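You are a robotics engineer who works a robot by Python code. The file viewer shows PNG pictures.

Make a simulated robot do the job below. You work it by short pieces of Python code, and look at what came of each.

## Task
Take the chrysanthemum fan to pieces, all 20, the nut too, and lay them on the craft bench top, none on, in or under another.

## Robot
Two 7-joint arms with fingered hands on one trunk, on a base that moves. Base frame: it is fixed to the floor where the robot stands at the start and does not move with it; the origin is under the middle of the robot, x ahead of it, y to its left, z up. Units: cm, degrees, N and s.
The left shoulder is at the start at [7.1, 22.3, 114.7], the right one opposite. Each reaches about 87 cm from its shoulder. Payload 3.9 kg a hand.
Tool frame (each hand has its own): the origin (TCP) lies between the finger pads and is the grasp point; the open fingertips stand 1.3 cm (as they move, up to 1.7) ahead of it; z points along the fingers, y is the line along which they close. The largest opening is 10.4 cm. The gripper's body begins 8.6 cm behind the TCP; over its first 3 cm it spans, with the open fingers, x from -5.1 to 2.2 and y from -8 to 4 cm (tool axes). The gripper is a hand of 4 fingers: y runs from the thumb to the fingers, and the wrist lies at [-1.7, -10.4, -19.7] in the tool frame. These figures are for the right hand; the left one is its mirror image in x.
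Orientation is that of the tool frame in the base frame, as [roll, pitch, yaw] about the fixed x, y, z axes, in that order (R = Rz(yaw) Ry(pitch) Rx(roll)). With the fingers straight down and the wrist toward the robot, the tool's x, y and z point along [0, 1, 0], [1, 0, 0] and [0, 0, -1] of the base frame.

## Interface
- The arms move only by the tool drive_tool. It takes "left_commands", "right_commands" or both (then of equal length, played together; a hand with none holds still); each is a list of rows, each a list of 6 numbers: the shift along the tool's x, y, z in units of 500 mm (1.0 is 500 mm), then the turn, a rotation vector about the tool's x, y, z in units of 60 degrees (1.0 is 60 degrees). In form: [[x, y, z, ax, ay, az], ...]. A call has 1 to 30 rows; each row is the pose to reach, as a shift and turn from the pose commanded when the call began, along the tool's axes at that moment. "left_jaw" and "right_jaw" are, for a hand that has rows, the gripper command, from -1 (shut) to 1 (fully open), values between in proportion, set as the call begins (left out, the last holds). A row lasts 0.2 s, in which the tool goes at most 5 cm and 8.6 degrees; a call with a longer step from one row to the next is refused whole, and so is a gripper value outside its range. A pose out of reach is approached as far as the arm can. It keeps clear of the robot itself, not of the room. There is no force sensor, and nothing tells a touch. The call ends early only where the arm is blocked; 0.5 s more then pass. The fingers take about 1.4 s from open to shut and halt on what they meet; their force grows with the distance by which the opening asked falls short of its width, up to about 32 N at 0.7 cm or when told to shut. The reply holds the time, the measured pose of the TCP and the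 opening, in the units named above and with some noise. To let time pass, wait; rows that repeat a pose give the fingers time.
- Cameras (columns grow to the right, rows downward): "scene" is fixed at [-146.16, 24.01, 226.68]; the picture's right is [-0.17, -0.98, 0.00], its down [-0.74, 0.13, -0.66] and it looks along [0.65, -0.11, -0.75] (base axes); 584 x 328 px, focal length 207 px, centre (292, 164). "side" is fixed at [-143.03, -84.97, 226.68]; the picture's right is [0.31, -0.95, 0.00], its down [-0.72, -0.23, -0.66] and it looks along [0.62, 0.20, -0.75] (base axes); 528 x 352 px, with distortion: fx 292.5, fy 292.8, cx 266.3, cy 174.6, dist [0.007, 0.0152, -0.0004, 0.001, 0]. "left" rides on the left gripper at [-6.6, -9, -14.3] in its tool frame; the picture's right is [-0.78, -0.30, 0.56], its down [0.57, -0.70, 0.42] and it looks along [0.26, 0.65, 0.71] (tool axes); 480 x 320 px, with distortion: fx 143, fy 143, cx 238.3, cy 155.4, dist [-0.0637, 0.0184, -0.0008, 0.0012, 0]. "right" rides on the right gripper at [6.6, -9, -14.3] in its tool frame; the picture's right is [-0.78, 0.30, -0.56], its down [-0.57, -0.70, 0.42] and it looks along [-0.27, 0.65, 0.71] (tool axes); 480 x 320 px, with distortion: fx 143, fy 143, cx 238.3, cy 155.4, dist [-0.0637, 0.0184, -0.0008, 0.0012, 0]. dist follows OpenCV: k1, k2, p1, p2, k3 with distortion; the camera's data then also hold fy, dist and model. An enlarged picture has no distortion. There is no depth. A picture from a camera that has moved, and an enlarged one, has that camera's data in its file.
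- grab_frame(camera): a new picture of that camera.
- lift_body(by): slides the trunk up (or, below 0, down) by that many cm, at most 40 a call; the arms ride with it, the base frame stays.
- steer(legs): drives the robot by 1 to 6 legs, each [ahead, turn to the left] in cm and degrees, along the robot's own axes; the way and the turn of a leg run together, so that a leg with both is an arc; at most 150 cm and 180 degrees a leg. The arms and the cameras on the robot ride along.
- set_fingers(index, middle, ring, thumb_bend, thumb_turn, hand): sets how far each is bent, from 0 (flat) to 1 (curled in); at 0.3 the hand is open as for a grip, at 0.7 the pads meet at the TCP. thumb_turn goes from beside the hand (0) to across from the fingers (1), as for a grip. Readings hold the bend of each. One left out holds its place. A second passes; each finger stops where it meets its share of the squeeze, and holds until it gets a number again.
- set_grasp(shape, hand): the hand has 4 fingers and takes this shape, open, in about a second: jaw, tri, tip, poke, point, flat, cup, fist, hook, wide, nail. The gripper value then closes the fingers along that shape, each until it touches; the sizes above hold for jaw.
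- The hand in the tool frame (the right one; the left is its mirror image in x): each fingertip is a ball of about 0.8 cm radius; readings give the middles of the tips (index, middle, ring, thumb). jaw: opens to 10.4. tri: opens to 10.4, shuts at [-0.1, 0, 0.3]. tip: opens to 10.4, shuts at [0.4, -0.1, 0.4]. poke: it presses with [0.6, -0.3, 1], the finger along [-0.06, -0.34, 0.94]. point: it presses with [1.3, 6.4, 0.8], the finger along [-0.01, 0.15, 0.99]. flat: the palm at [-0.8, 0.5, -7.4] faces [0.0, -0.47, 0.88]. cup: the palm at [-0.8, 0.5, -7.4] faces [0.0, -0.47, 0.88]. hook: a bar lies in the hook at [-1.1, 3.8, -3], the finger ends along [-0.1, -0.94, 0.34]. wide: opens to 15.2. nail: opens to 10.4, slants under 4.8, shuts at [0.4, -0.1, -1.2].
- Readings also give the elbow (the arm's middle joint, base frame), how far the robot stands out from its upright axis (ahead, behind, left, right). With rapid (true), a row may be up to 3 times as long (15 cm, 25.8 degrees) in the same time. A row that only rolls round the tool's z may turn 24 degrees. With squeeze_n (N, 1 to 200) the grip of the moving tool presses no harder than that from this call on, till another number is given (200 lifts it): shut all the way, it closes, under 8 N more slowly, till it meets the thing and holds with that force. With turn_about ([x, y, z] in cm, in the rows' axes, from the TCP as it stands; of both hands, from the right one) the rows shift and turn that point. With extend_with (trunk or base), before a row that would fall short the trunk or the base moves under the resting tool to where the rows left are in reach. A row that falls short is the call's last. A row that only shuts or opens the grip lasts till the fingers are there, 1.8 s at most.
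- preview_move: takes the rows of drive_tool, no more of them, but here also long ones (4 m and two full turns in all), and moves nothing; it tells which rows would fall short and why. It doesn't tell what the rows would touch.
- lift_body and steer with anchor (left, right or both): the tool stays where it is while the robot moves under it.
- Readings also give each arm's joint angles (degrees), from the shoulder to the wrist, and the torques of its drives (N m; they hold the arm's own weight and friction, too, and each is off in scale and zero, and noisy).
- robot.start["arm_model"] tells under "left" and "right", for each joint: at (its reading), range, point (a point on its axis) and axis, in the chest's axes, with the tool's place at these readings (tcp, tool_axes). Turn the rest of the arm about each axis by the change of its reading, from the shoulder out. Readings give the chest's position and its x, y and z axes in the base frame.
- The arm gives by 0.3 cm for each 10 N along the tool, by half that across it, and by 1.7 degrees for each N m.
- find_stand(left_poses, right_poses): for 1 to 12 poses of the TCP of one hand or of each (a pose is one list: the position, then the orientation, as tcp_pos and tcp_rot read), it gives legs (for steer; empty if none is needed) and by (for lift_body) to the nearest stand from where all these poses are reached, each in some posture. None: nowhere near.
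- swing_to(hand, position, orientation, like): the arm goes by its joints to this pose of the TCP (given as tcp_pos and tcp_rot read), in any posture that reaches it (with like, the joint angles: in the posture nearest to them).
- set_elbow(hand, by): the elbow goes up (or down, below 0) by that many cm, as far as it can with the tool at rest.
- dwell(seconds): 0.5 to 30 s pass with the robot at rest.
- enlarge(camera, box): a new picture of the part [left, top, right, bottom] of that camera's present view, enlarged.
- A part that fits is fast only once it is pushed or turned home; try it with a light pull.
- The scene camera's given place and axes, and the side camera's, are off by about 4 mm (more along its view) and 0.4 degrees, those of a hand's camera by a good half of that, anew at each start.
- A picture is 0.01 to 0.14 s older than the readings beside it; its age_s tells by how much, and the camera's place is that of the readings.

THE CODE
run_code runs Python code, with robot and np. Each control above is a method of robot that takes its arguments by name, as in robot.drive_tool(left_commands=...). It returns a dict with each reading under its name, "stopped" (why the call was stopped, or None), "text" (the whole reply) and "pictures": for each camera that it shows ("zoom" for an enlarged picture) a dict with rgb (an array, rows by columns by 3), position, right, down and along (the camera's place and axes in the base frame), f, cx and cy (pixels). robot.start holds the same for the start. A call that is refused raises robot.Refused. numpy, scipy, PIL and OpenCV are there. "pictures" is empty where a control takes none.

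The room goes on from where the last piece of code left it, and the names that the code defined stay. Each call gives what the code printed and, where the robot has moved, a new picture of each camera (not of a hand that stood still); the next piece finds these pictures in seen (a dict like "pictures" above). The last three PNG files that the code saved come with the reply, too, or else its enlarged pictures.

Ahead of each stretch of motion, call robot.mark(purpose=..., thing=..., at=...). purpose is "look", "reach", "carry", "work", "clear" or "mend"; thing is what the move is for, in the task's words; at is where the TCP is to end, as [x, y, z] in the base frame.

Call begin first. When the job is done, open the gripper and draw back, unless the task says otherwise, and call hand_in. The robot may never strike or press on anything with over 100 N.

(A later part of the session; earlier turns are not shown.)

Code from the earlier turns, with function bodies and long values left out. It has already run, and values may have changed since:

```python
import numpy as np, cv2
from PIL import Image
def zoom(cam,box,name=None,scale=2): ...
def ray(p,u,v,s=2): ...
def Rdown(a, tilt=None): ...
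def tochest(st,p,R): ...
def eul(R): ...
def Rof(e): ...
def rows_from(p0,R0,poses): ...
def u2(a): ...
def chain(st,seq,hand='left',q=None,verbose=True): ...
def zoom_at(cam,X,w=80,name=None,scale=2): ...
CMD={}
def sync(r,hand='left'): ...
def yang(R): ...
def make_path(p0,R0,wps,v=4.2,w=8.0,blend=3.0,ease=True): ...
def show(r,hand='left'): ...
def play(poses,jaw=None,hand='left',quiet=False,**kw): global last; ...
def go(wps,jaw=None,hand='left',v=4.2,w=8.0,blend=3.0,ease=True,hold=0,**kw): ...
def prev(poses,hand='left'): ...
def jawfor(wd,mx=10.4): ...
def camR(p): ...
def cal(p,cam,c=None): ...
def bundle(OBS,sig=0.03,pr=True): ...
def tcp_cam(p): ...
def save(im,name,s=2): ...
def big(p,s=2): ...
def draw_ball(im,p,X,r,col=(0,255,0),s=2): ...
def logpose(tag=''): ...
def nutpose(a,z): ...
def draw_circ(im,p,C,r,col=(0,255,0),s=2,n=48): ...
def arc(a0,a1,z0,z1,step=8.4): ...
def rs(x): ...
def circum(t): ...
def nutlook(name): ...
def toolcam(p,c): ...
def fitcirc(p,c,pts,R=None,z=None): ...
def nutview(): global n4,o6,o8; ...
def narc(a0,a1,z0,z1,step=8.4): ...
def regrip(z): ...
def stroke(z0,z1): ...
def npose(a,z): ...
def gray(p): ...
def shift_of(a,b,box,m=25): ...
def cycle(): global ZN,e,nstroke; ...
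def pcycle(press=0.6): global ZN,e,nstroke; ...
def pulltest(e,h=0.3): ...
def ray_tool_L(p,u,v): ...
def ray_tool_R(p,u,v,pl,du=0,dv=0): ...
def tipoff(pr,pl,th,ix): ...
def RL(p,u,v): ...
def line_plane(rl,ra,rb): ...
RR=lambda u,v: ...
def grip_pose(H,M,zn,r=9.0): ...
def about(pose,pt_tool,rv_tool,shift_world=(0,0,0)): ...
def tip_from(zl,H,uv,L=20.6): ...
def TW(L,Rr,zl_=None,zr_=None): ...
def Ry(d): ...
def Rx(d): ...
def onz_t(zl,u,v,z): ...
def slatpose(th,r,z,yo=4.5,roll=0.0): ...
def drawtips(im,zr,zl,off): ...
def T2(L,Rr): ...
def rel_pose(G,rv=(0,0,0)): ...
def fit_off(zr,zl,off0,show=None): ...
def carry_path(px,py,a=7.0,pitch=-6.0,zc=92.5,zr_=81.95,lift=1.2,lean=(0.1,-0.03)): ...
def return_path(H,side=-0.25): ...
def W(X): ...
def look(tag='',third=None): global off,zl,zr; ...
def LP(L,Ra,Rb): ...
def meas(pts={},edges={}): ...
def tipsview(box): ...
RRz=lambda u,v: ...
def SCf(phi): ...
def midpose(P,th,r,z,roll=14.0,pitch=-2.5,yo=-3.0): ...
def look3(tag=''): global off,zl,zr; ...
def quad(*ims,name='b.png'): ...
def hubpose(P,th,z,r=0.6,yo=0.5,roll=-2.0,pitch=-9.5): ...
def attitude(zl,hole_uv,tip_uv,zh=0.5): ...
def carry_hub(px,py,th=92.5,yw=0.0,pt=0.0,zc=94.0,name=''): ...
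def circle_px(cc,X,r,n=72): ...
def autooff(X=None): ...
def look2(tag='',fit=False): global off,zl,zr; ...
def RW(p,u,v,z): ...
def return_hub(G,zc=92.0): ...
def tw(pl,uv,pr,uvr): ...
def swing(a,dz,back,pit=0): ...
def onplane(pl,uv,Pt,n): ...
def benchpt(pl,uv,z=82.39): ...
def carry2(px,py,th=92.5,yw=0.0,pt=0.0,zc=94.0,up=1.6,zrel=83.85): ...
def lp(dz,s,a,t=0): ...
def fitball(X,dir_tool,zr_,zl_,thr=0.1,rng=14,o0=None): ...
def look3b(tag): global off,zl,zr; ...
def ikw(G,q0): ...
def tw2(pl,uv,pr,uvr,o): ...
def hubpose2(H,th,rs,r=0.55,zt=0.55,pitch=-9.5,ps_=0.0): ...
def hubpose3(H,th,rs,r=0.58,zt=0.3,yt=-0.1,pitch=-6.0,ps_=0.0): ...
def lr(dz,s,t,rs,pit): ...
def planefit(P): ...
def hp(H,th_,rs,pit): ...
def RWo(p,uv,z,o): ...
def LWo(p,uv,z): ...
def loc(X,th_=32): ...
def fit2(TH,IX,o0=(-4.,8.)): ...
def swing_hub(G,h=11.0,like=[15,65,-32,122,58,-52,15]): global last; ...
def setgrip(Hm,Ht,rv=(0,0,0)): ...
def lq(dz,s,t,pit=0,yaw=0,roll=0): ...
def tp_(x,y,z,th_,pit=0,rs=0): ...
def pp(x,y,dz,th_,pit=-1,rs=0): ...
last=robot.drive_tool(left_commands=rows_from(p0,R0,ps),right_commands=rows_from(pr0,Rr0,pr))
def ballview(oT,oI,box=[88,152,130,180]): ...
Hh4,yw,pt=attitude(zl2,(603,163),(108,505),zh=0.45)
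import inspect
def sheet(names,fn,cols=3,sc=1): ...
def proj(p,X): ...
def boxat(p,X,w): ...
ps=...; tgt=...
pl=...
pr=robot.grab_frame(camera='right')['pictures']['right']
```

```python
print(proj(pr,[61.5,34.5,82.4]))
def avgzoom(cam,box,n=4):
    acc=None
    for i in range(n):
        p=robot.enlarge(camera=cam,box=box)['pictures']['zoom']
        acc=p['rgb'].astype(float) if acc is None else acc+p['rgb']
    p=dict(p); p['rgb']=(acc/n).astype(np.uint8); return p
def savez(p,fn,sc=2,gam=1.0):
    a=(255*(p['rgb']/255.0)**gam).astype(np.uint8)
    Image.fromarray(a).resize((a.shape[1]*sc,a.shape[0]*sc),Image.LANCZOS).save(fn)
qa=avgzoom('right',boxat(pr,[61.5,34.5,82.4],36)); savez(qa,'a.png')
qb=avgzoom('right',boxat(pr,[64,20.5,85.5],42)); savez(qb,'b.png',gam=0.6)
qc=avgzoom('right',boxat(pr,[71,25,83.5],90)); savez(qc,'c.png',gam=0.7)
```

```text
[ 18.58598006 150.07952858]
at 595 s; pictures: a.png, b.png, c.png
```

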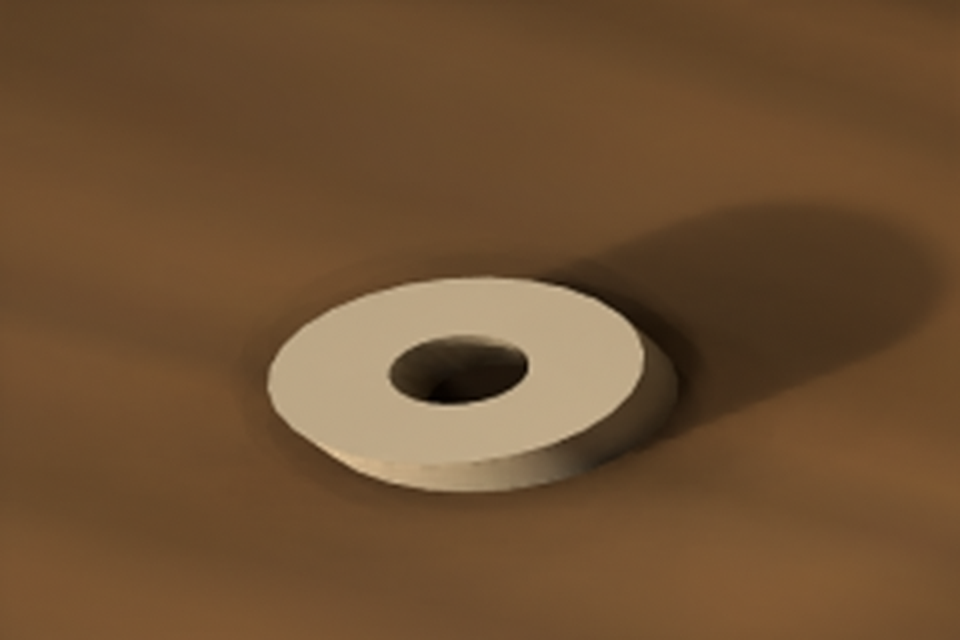

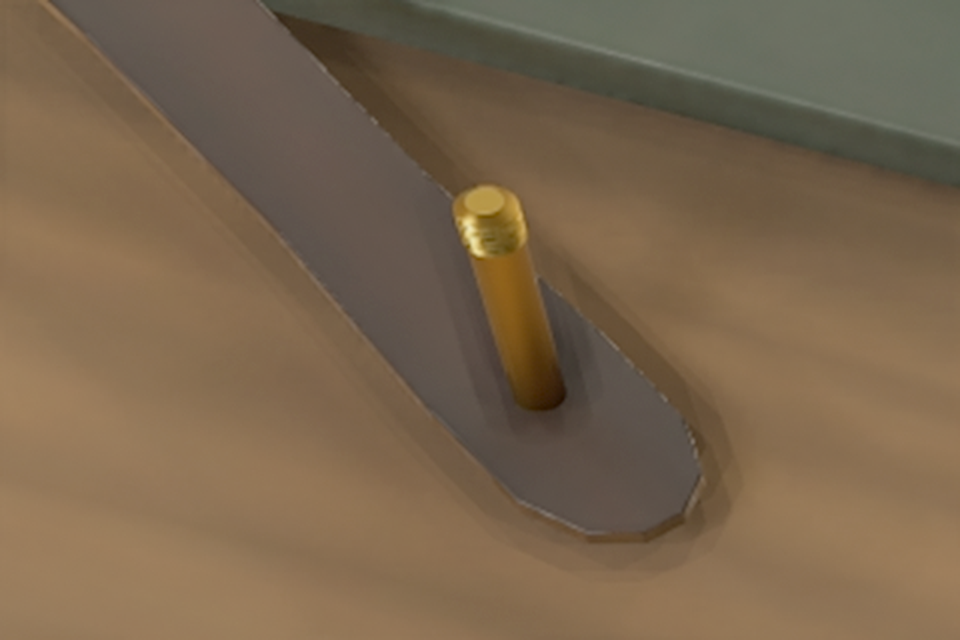

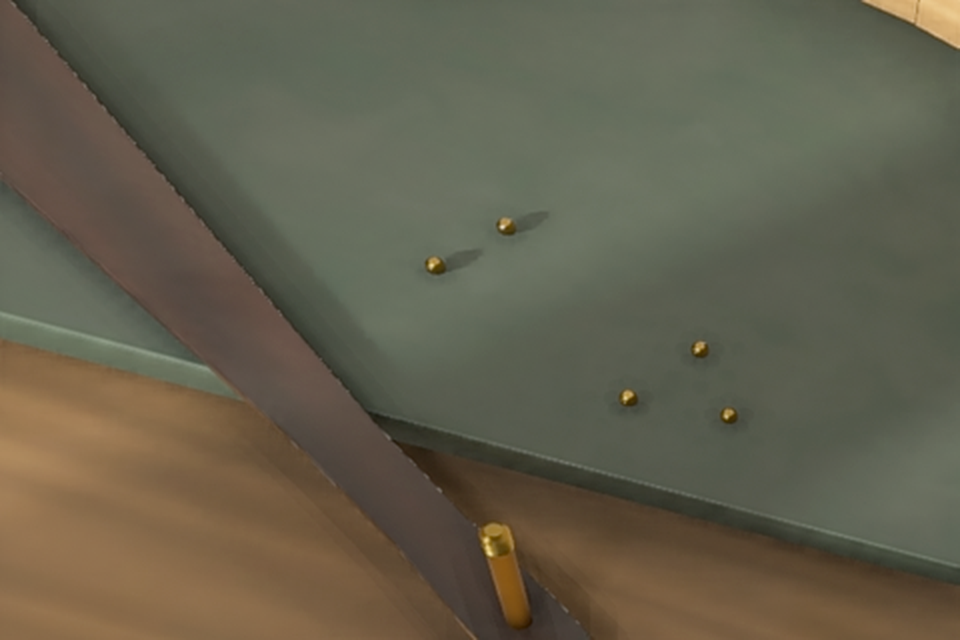

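```python
def onz(p,u,v,z,sc=2):
    d=np.array(p['along'])+np.array(p['right'])*((u/sc-p['cx'])/p['f'])+np.array(p['down'])*((v/sc-p['cy'])/p['f'])
    o=np.array(p['position']); return o+d*(z-o[2])/d[2]
hub_r=onz(qb,539,389,83.5); print('hub (right cam)',hub_r.round(2))
A_=onz(qc,0,0,83.5); 
l1,l2=onz(qc,0,182,83.5),onz(qc,330,480,83.5); r1,r2=onz(qc,15,0,83.5),onz(qc,430,480,83.5)
print(l1.round(2),l2.round(2),r1.round(2),r2.round(2))
m=(l1+r1)/2-hub_r; print('theta',np.degrees(np.arctan2(m[1],m[0])))
print('jig edge',onz(qc,0,313,83.15).round(2),onz(qc,480,437,83.15).round(2),onz(qc,950,563,83.15).round(2))
G=hubpose3([64.0,20.5,83.5],62,0,r=0.55,zt=0.33,yt=-0.1,pitch=-2.0)
p0,R0=CMD['left']
wps=[(p0+[0,0,3.0],R0,2.5),(np.r_[G[0][:2]*0.55+p0[:2]*0.45,91.5],Rdown(-18),4.2),(G[0]+[-0.4,-0.7,7.6],G[1],3.5),(G[0]+[0,0,2.6],G[1],2.5)]
ps=make_path(p0,R0,wps,blend=2.5); print(len(ps),prev(ps)); print(np.round([p for p,R in ps],1))
Pl=hubpose3([62.5,7.5,82.5],86,0,r=0.55,zt=1.3,yt=-0.1,pitch=-1.0)
ps2=make_path(*ps[-1],[(G[0],G[1]),(G[0]+[0,0,1.2],G[1]),(Pl[0]+[0,0,1.2],Pl[1]),Pl]); print(len(ps2),prev(ps+ps2))
```

```text
hub (right cam) [64.13 20.46 83.5 ]
[69.86 33.89 83.5 ] [65.83 25.25 83.5 ] [74.39 36.68 83.5 ] [66.65 23.77 83.5 ]
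theta 61.636788066810404
jig edge [67.07 32.11 83.15] [68.28 23.73 83.15] [69.66 13.12 83.15]
9 every row is in reach
left fingertips at the last pose, as now bent (base frame): [[65.1, 19.6, 86.0], [66.0, 21.3, 86.0], [65.3, 24.1, 92.7], [63.0, 21.6, 86.0]]
[[53.   5.  85.2]
 [53.9  6.3 87.5]
 [56.2  9.5 89.2]
 [58.4 12.6 90.8]
 [60.5 15.6 91.5]
 [62.6 18.4 91.4]
 [64.  20.4 90. ]
 [64.3 20.8 87.5]
 [64.3 21.  86.4]]
6 every row is in reach
left fingertips at the last pose, as now bent (base frame): [[63.8, 7.2, 83.4], [64.0, 9.1, 83.4], [62.2, 11.2, 90.1], [61.1, 8.2, 83.4]]
at 595 s; pictures: scene, side
```

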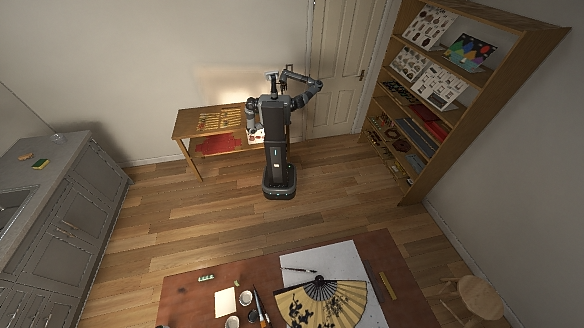

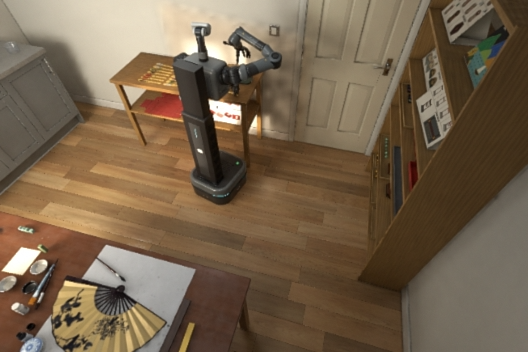

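```python
robot.mark(purpose='clear',thing='slat 1 of the fan',at=[53,5,86.8])
play([CMD['left']]*2,jaw=jawfor(3.2),quiet=True)
robot.mark(purpose='reach',thing='lower guard with the post',at=[float(v) for v in G[0].round(1)])
play(ps)
pl=robot.grab_frame(camera='left')['pictures']['left']
qa=avgzoom('left',boxat(pl,[64,20.5,84.5],66),2); savez(qa,'a.png',gam=0.8)
qd=avgzoom('left',[150,130,330,250],1); savez(qd,'c.png',gam=0.8)
qb=avgzoom('right',boxat(pr,[60,17,83],150),1); savez(qb,'b.png')
print(last['left_tcp_pos'],CMD['left'][0])
```

```text
t 598.7 stop None pos [64.12, 21.08, 86.52] rot [178.2, 2.1, 61.9] w 3.22 tips [[-0.91, 2.37, 0.42], [1.1, 2.43, 0.4], [2.93, -0.74, -5.45], [0.0, -2.4, 0.26]] q [-10.4, 28.3, -21.0, 134.5, 14.3, -74.1, 17.8] cz 120.59
[64.12, 21.08, 86.52] [64.34158499 20.95408372 86.41389117]
at 599 s; pictures: scene, left, side, a.png, c.png, b.png
```

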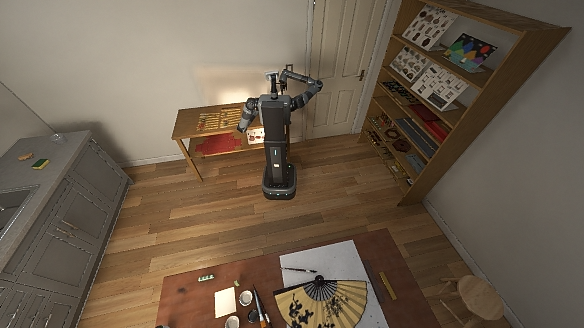

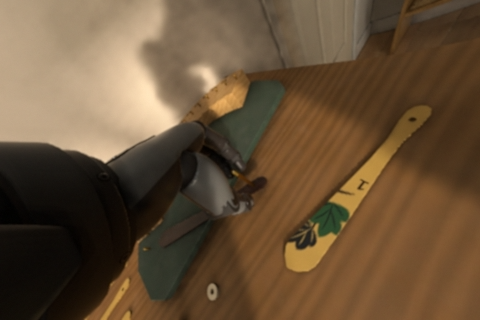

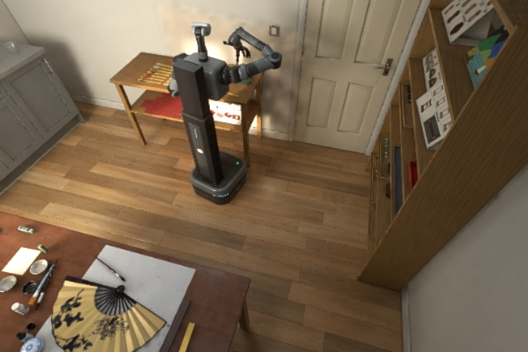

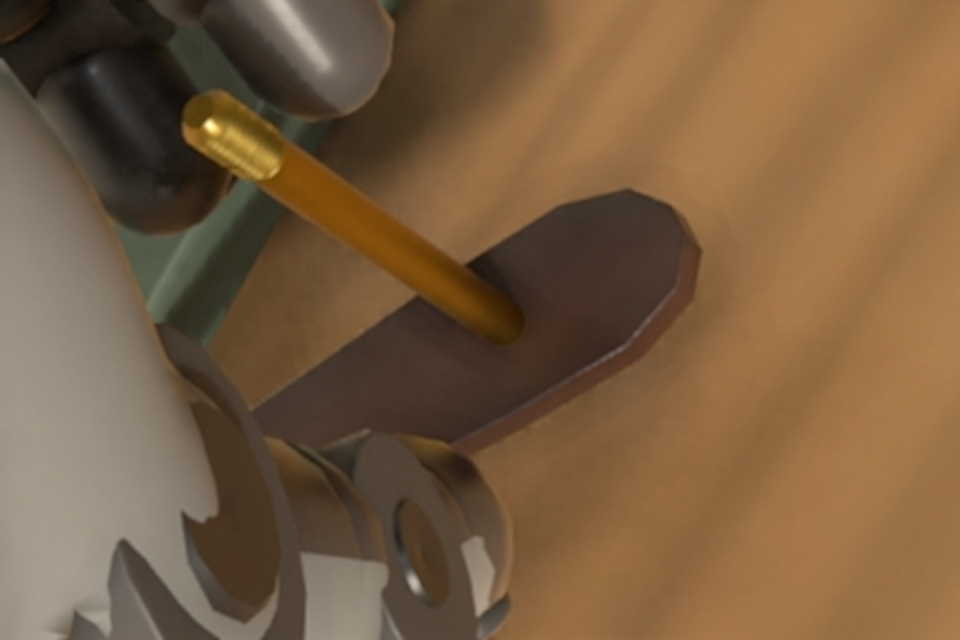

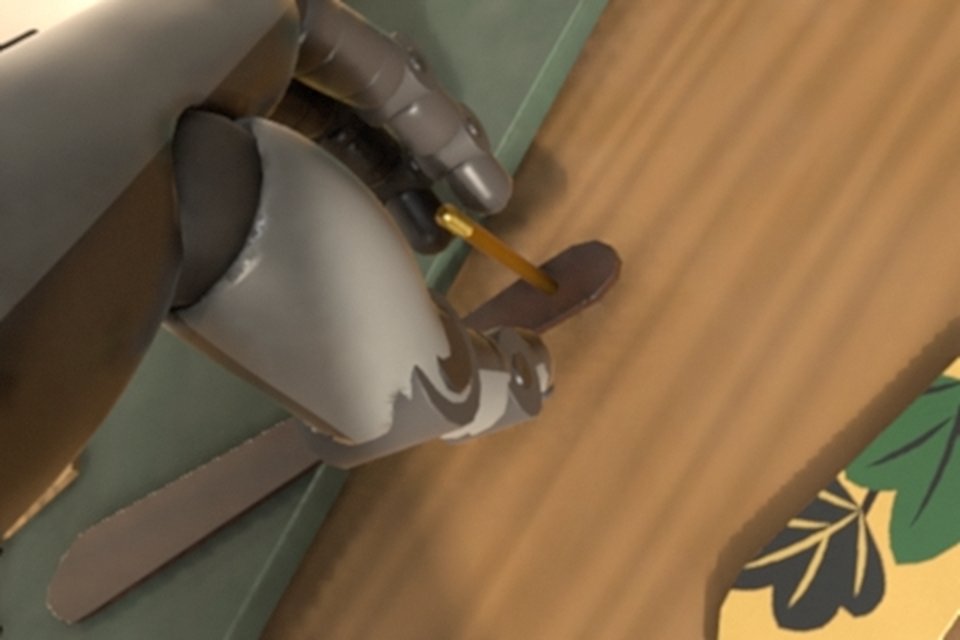

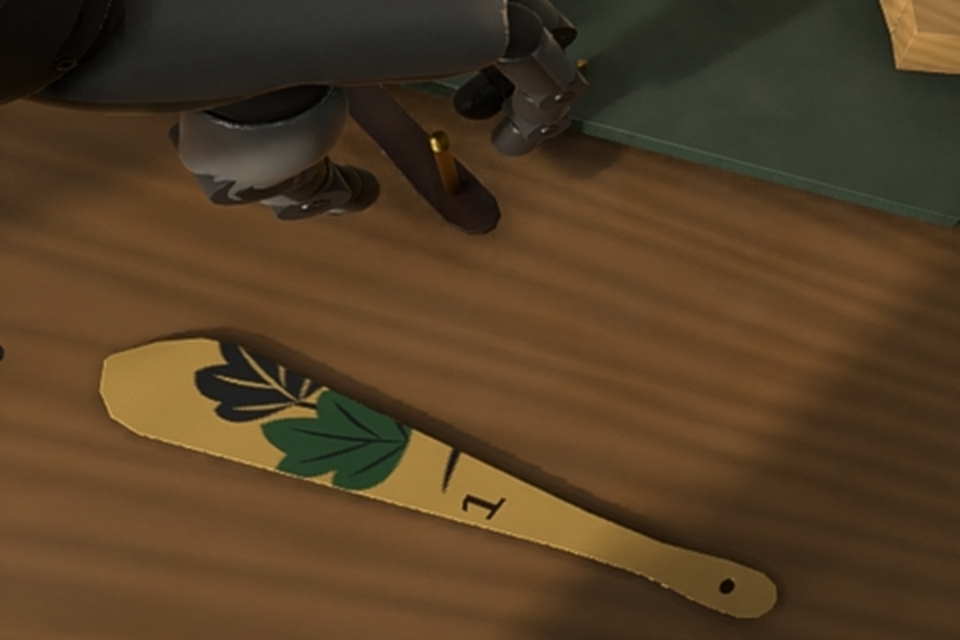

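```python
for z in (2.8,2.9,3.0,3.1): print(z,onz_t(qa,503,325,z),onz_t(qa,202,114,z-5.2), onz_t(qd,62,600,z+0.7))
o1_,d1_=ray_tool_L(qa,503,325); o2_,d2_=ray_tool_L(qa,202,114)
p0,R0=CMD['left']; up=R0.T@np.array([0,0,1.0]); print('up in tool',up.round(3))
print('foot world (cmd)',(p0+R0@onz_t(qa,503,325,2.95)).round(2))
rr=[robot.grab_frame(camera='left')['pictures']['left']['position'] for i in range(3)]; print(rr, p0+R0@np.array([-6.6,-9,-14.3]))
```

```text
2.8 [-0.74 -0.06  2.8 ] [-0.96  0.08 -2.4 ] [21.25  0.18  3.5 ]
2.9 [-0.7  -0.01  2.9 ] [-0.91  0.16 -2.3 ] [21.41  0.23  3.6 ]
3.0 [-0.67  0.04  3.  ] [-0.86  0.23 -2.2 ] [21.57  0.29  3.7 ]
3.1 [-0.63  0.1   3.1 ] [-0.82  0.31 -2.1 ] [21.72  0.34  3.8 ]
up in tool [-0.035  0.035 -0.999]
foot world (cmd) [64.08 20.21 83.49]
[array([ 53.06,  20.28, 100.83]), array([ 53.06,  20.28, 100.83]), array([ 53.06,  20.28, 100.83])] [ 53.09163321  20.01784469 100.61290667]
at 599 s; pictures: none, as the robot has not moved
```

```python
Gg=setgrip([-0.65,0.07,3.05],[-0.55,-0.1,0.35])
print(Gg[0])
go([(Gg[0],Gg[1])],v=1.3)
pl=robot.grab_frame(camera='left')['pictures']['left']
qa=avgzoom('left',boxat(pl,[64,20.5,84.5],66),2); savez(qa,'a.png',gam=0.8)
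pr=robot.grab_frame(camera='right')['pictures']['right']
qb=avgzoom('right',boxat(pr,[64,20.5,85],48),2); savez(qb,'b.png',gam=0.7)
print(qa['position'],qb['f'])
```

```text
[64.48376153 20.65887809 83.72659895]
t 599.8 stop None pos [64.43, 20.64, 83.68] rot [178.2, 2.1, 62.0] w 3.22 tips [[-0.91, 2.37, 0.42], [1.1, 2.43, 0.4], [2.93, -0.74, -5.45], [0.0, -2.4, 0.26]] q [-11.2, 27.5, -22.8, 130.5, 12.3, -69.5, 17.4] cz 120.59
[53.23 19.77 98.02] 1282.0
at 600 s; pictures: scene, left, side, a.png, b.png
```

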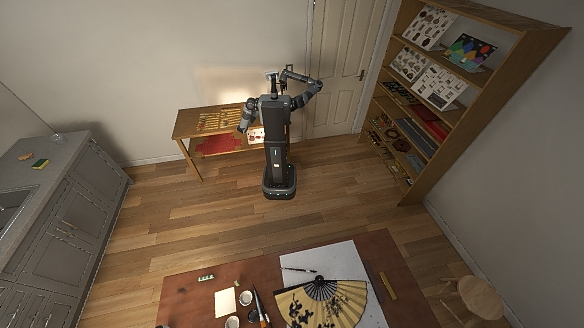

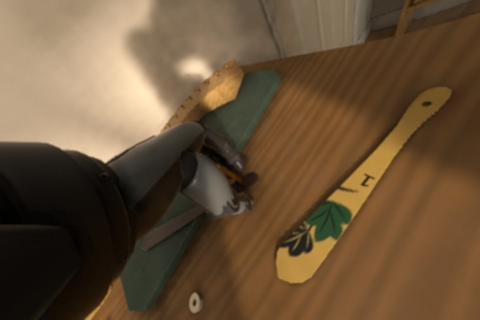

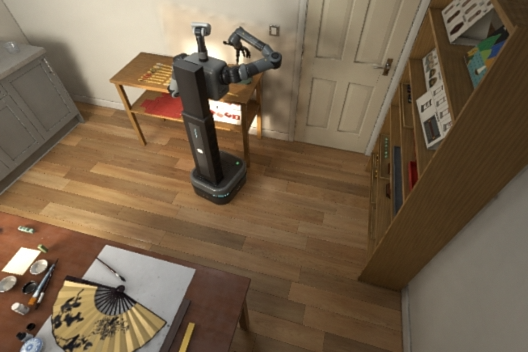

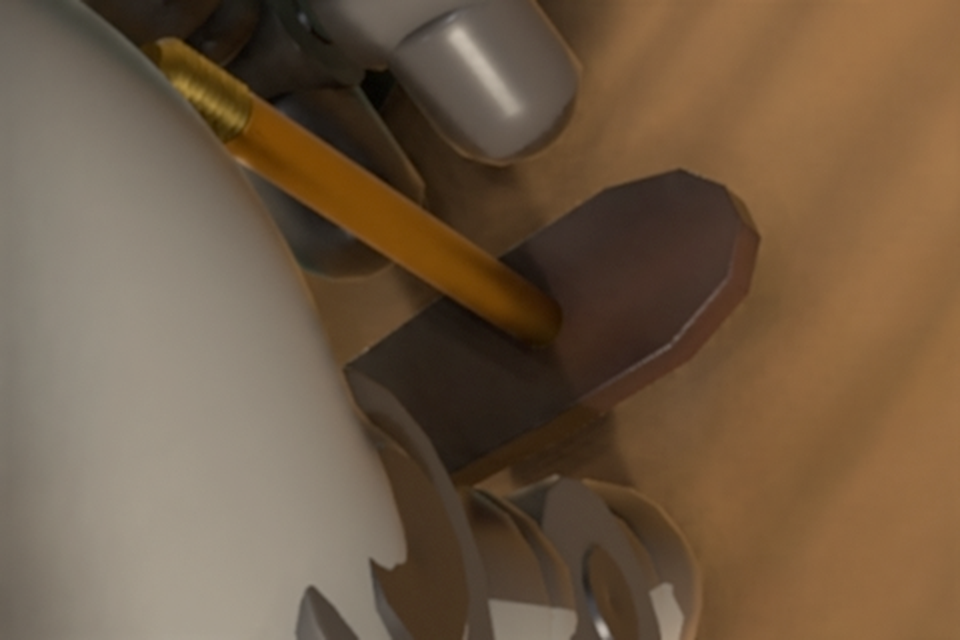

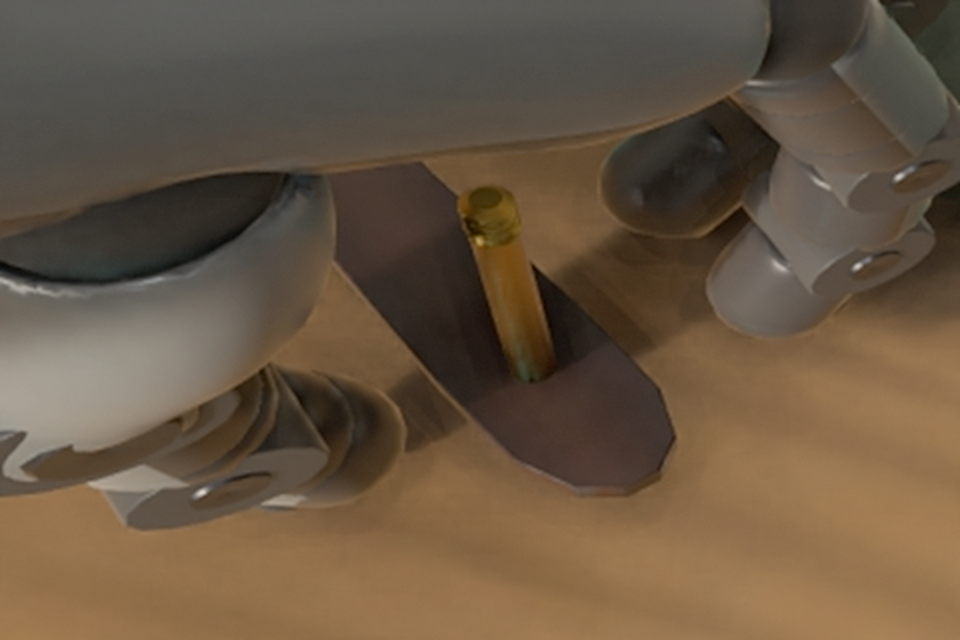

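```python
projc=proj
def boxat(p,X,w):
    u,v=projc(p,X); h=w*2/3
    u=np.clip(u,w/2,480-w/2); v=np.clip(v,h/2,320-h/2)
    return [int(u-w/2),int(v-h/2),int(u+w/2),int(v+h/2)]
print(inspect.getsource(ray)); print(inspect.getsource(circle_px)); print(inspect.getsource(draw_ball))
def proj(p,X):
    d=np.array(X)-np.array(p['position']); z=d@np.array(p['along'])
    return 2*np.array([p['cx']+p['f']*(d@np.array(p['right']))/z,p['cy']+p['f']*(d@np.array(p['down']))/z])
k=qb['f']/1030.1; o0=np.array([-11,10])*k
res={}
for nm,X,dr in (('I',[-0.91,2.37,0.42],[-0.3,-1,0.3]),('M',[1.1,2.43,0.4],[0,-1,0.3]),('T',[0,-2.4,0.26],[-0.5,1,0.3])):
    s,o=fitball(np.array(X),dr,qb,qa,o0=o0,rng=20); res[nm]=o/k; print(nm,round(s,1),(o/k).round(1))
o=np.mean(list(res.values()),0)
print('foot',tw2(qa,(535,320),qb,(533,364),o)); print('top',tw2(qa,(158,60),qb,(487,201),o))
print('corner',tw2(qa,(680,170),qb,(676,436),o),tw2(qa,(750,232),qb,(620,489),o))
im=np.array(Image.fromarray((255*(qb['rgb']/255.0)**0.7).astype(np.uint8)).resize((960,640),Image.LANCZOS))
pc,Rc=tcp_cam(qa)
for nm,X in (('I',[-0.91,2.37,0.42]),('M',[1.1,2.43,0.4]),('T',[0,-2.4,0.26])):
    cc=dict(cal(qb,'right')); cc['cx']+=res[nm][0]*k/2; cc['cy']+=res[nm][1]*k/2; draw_ball(im,cc,pc+Rc@np.array(X),0.8)
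Image.fromarray(im).save('b.png'); print(pc)
```

```text
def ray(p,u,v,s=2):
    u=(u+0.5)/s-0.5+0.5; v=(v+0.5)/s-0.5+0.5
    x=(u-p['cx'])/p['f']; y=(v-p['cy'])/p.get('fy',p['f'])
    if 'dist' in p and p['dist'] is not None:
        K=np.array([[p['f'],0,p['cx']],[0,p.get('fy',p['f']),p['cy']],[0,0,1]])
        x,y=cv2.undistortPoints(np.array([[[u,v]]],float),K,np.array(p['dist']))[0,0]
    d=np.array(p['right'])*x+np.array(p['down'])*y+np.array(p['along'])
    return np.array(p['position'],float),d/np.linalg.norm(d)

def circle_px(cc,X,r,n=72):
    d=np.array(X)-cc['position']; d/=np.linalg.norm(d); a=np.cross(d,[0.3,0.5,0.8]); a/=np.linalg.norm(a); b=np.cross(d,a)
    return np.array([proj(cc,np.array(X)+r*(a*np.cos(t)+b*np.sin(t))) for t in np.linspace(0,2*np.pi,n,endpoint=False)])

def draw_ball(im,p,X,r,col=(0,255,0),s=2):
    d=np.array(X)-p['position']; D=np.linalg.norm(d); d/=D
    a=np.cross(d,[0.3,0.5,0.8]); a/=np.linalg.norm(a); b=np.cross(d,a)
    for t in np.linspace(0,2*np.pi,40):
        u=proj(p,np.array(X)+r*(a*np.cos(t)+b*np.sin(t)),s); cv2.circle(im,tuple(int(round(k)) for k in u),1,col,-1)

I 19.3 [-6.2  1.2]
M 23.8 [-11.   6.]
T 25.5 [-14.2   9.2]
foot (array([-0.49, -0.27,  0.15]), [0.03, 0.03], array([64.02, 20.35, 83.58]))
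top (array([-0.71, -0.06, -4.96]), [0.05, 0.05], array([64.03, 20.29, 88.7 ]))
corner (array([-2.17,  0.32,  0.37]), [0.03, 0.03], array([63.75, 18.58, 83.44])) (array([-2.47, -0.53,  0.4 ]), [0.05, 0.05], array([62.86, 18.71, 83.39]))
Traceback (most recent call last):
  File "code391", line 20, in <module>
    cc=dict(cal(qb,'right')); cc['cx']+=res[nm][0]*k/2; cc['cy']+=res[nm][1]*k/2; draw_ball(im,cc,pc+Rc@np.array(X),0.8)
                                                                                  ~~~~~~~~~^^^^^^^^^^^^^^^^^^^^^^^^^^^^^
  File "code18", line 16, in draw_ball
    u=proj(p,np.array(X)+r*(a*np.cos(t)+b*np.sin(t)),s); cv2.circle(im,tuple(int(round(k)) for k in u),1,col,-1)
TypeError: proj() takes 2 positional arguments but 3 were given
at 600 s; pictures: none, as the robot has not moved
```

```python
def proj(p,X,s=2):
    d=np.array(X)-np.array(p['position']); z=d@np.array(p['along'])
    return s*np.array([p['cx']+p['f']*(d@np.array(p['right']))/z,p['cy']+p['f']*(d@np.array(p['down']))/z])
play([CMD['left']],jaw=-1,squeeze_n=7)
pl=robot.grab_frame(camera='left')['pictures']['left']
qa=avgzoom('left',boxat(pl,[64,20.5,84.5],66),2); savez(qa,'a.png',gam=0.8)
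qb=avgzoom('right',boxat(pr,[64,20.5,85],48),2); savez(qb,'b.png',gam=0.7)
qd=avgzoom('left',[130,140,310,260],1); savez(qd,'c.png',gam=0.8)
```

```text
t 601.1 stop None pos [64.43, 20.64, 83.7] rot [178.2, 2.1, 62.0] w 1.22 tips [[-0.75, 1.2, 0.39], [1.1, 1.08, 0.39], [2.97, -0.75, -5.56], [0.0, -1.8, 0.35]] q [-11.2, 27.5, -22.7, 130.5, 12.3, -69.5, 17.4] cz 120.59
at 601 s; pictures: scene, left, side, a.png, b.png, c.png
```

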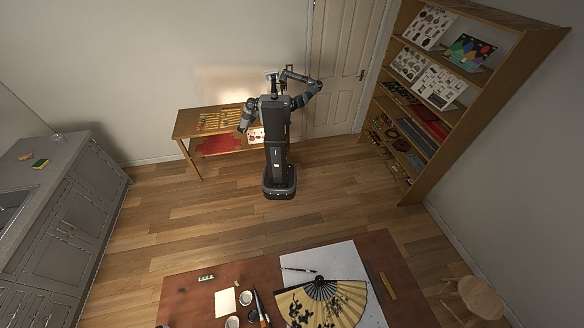

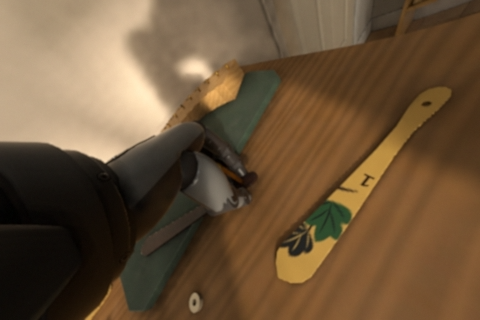

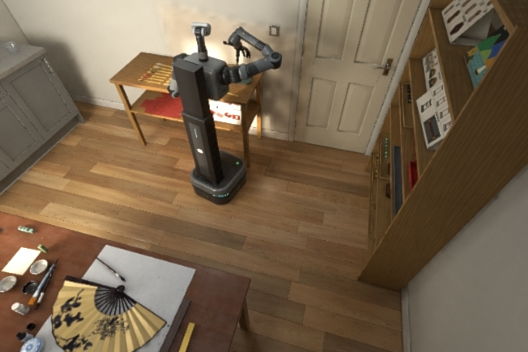

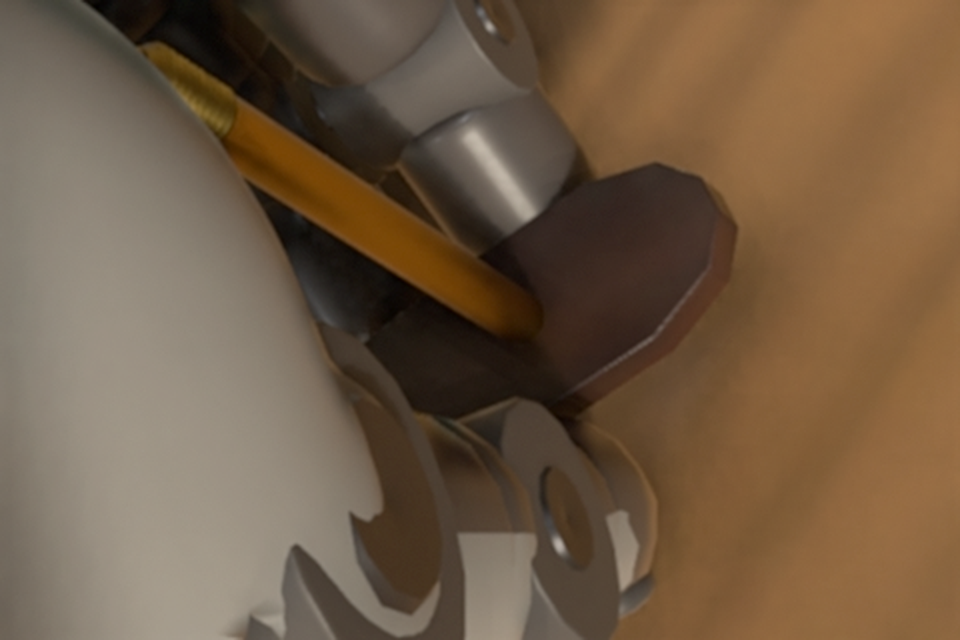

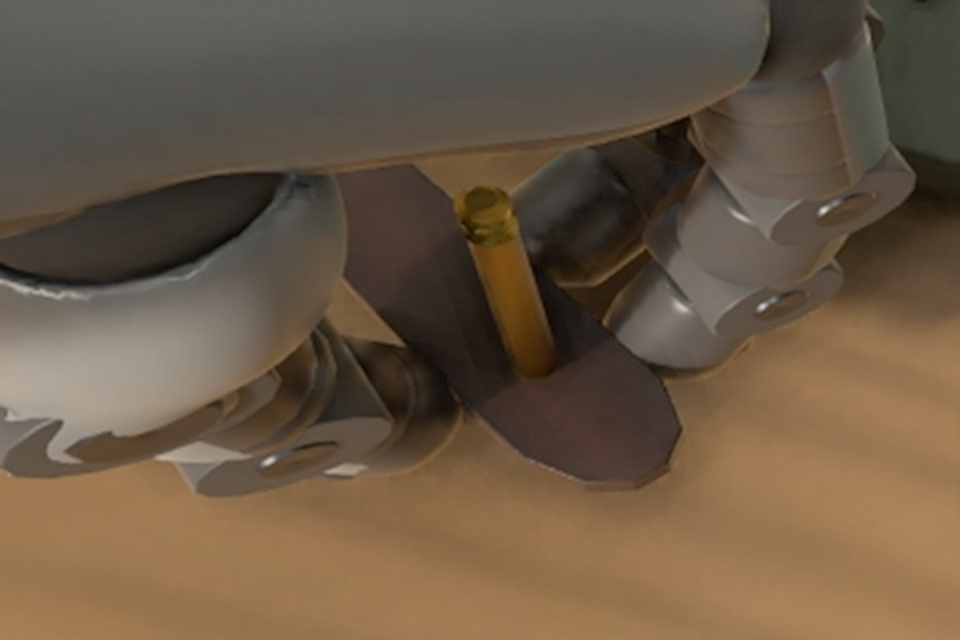

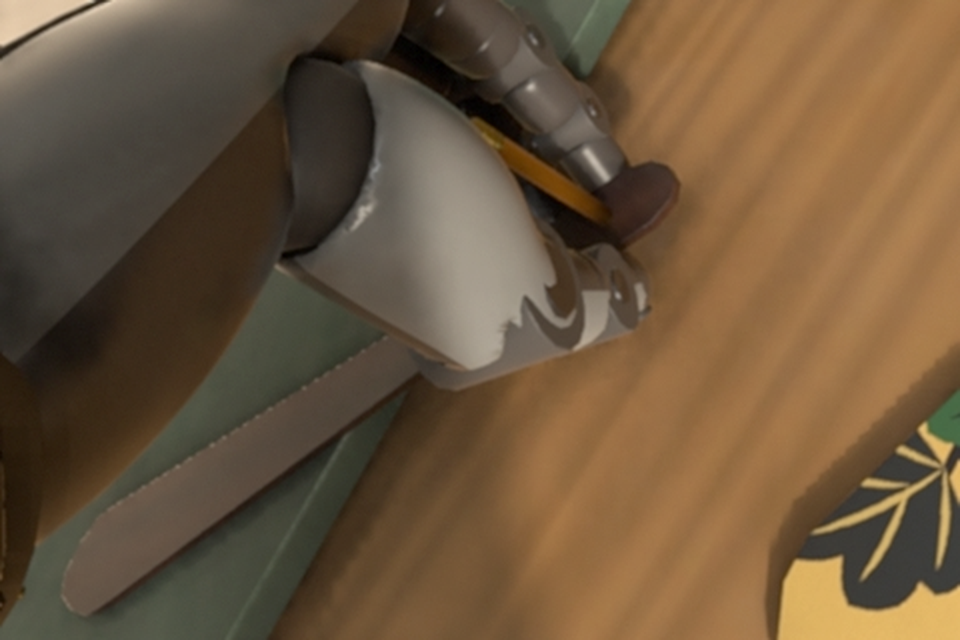

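```python
p0,R0=CMD['left']
Rp=Rdown(87-90)@Ry(-2.0)@Rx(-1); pp=np.array([62.5,7.5,83.75])
wps=[(p0+[0,0,1.6],R0@Ry(-1),0.8),(np.r_[pp[:2]+[0.1,1.2],85.5],Rp,2.8),(pp+[0,0,0.9],Rp,1.2)]
ps=make_path(p0,R0,wps,blend=1.2,w=6.0); t=prev(ps+[(pp,Rp)]); print(len(ps),t); assert 'every row' in t
robot.mark(purpose='carry',thing='lower guard with the post',at=[62.5,7.5,83.8])
play(ps)
qd=avgzoom('left',[130,140,310,260],1); savez(qd,'a.png',gam=0.8)
qb=avgzoom('right',boxat(pr,[62,18,83],170),1); savez(qb,'b.png')
```

```text
9 every row is in reach
left fingertips at the last pose, as now bent (base frame): [[63.7, 6.6, 83.4], [63.7, 8.5, 83.3], [61.9, 10.7, 89.1], [60.7, 7.6, 83.4]]
t 603.3 stop None pos [62.38, 7.43, 84.6] rot [178.8, 1.9, 86.9] w 1.11 tips [[-0.82, 1.31, 0.43], [1.12, 1.18, 0.51], [2.95, -0.48, -6.4], [0.05, -1.72, 0.33]] q [3.1, 12.3, -46.9, 117.3, -20.4, -87.6, 56.3] cz 120.58
at 603 s; pictures: scene, left, side, a.png, b.png
```

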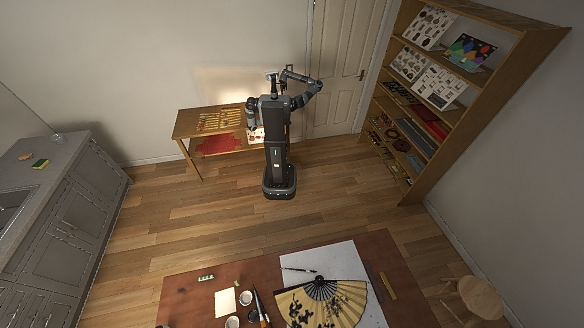

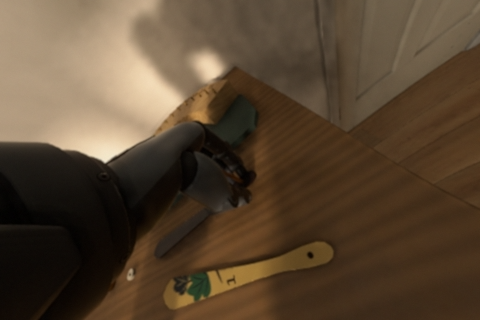

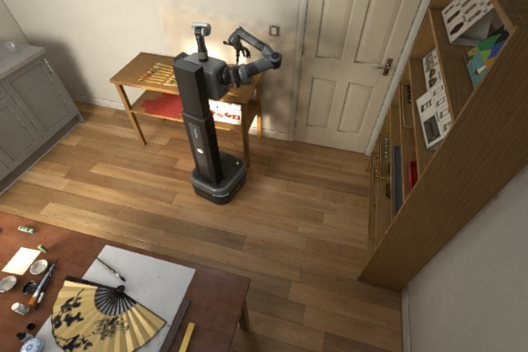

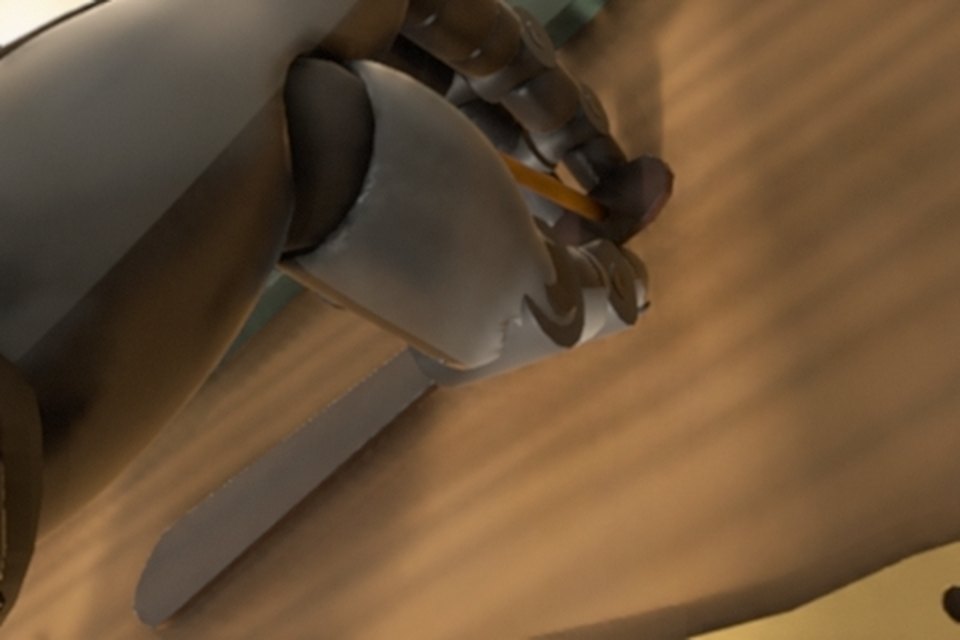

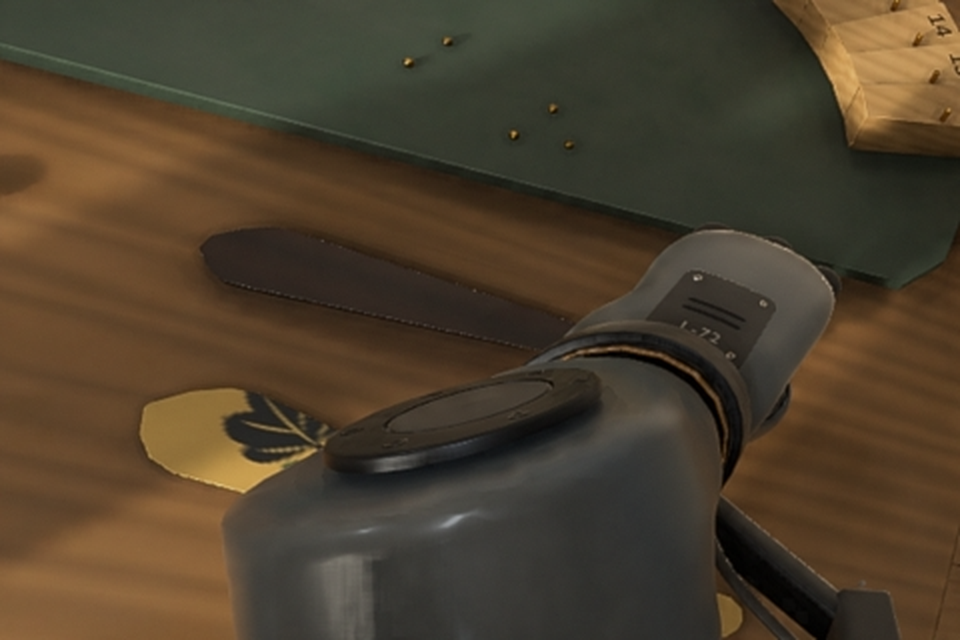

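```python
go([(pp,Rdown(-3)@Ry(-2.5)@Rx(-1))],v=0.5)
qa=avgzoom('left',[205,150,275,197],1); savez(qa,'a.png',gam=0.7)
robot.mark(purpose='clear',thing='lower guard with the post',at=[62.5,7.5,83.8])
play([CMD['left']]*3,jaw=jawfor(3.6))
qd=avgzoom('left',[130,140,310,260],1); savez(qd,'b.png',gam=0.8)
qb=avgzoom('right',boxat(pr,[62,18,83],170),1); savez(qb,'c.png')
```

```text
t 604.1 stop None pos [62.47, 7.48, 83.67] rot [178.9, 2.5, 86.8] w 1.1 tips [[-0.82, 1.31, 0.43], [1.12, 1.18, 0.51], [2.95, -0.48, -6.4], [0.05, -1.72, 0.33]] q [2.4, 12.7, -46.8, 116.5, -20.3, -85.7, 56.8] cz 120.58
t 605.8 stop None pos [62.47, 7.48, 83.67] rot [178.9, 2.5, 86.8] w 3.55 tips [[-0.96, 2.62, 0.35], [1.08, 2.61, 0.42], [2.93, -0.67, -5.35], [-0.03, -2.73, 0.35]] q [2.4, 12.7, -46.8, 116.5, -20.3, -85.7, 56.8] cz 120.58
at 606 s; pictures: scene, left, side, a.png, b.png, c.png
```

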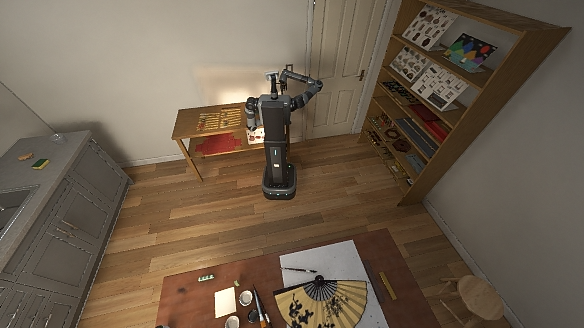

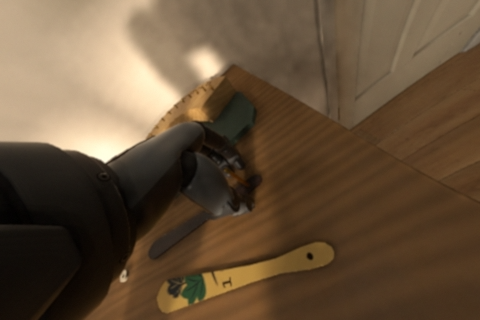

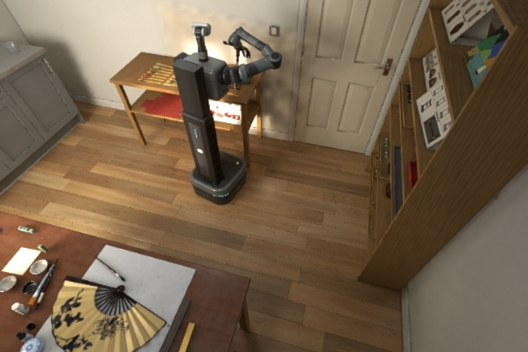

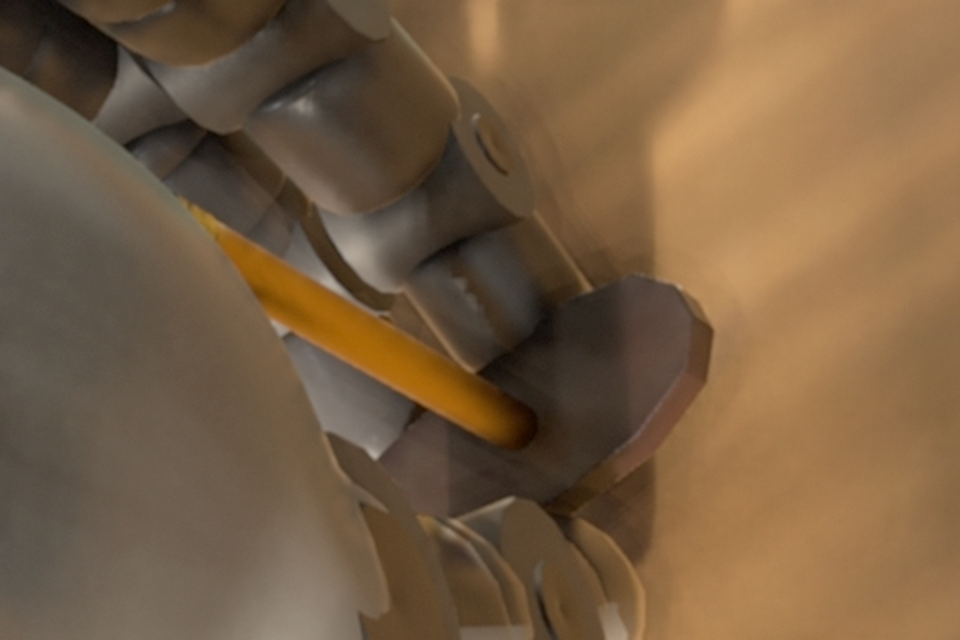

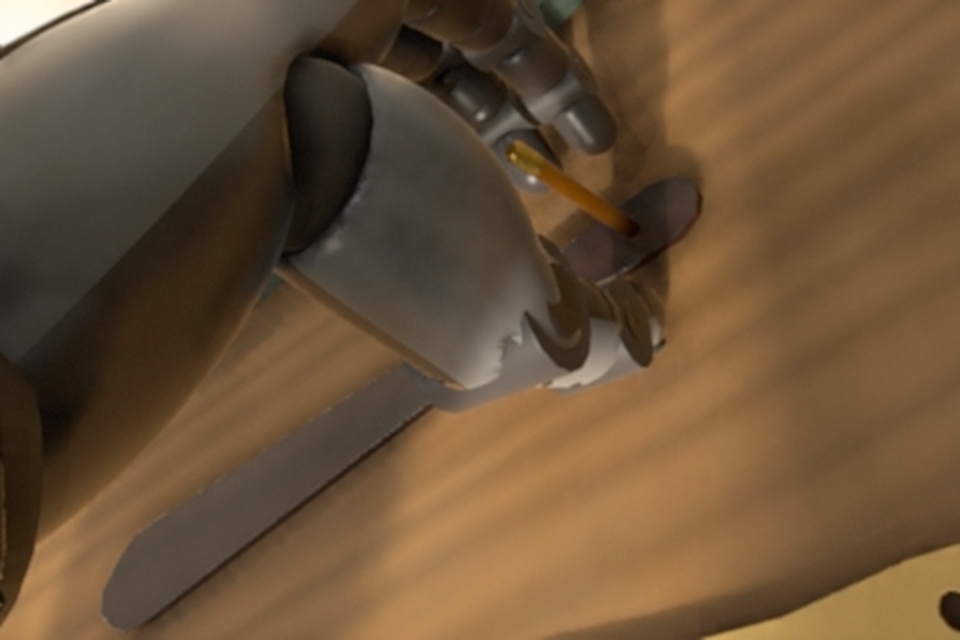

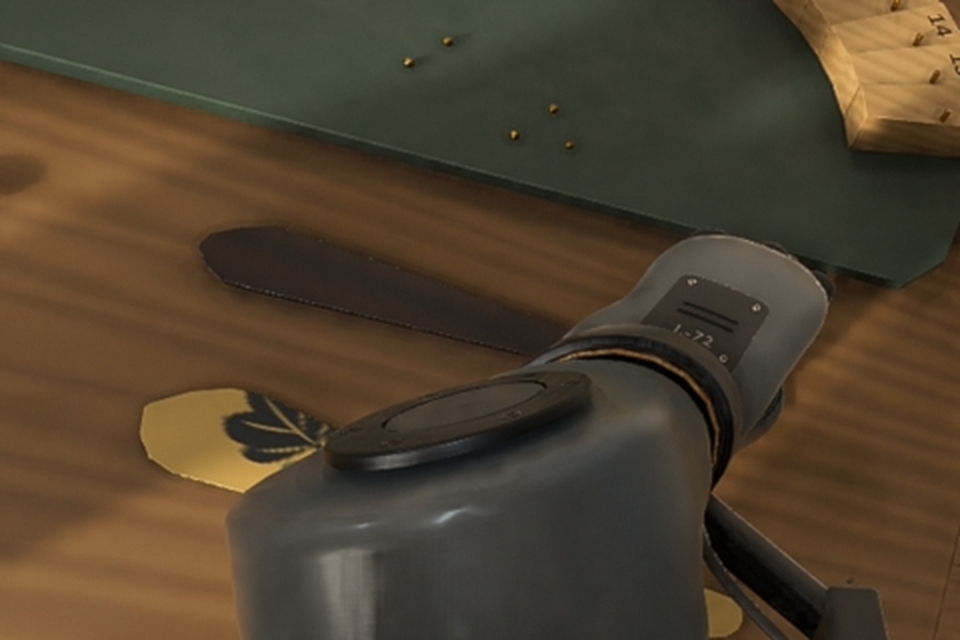

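```python
p0,R0=CMD['left']
fin=np.array([47,44,108.])
wps=[(p0+[0.1,2.0,4.5],R0,2.5),(p0+[-1.5,12,12],Rdown(-3),4.2),(fin,Rdown(0),4.4)]
ps=make_path(p0,R0,wps,blend=3); t=prev(ps); print(len(ps),t)
if 'every row' in t:
    robot.mark(purpose='clear',thing='lower guard with the post',at=[47,44,108])
    play(ps[:5],quiet=True) if False else None
    play(ps,jaw=jawfor(6.0))
    pl=robot.grab_frame(camera='left')['pictures']['left']; pr=robot.grab_frame(camera='right')['pictures']['right']
    Image.fromarray(pl['rgb']).resize((1440,960),Image.LANCZOS).save('a.png')
    qb=avgzoom('right',[0,60,250,260],1); savez(qb,'b.png')
```

```text
13 left hand would fall short: row 7, 8, 9, 10, 11, 12, 13 (row 7: the arm would meet the robot's body; short by 3.6 cm and 0.0 degrees; the last pose is in reach with the trunk moved by -10.0 cm; with extend_with the robot looks for a place from which the rows are in reach)
left fingertips at the last pose, as now bent (base frame): [[49.6, 43.1, 107.6], [49.6, 45.1, 107.6], [46.3, 47.0, 113.4], [44.3, 44.0, 107.7]]
at 606 s; pictures: scene, side
```

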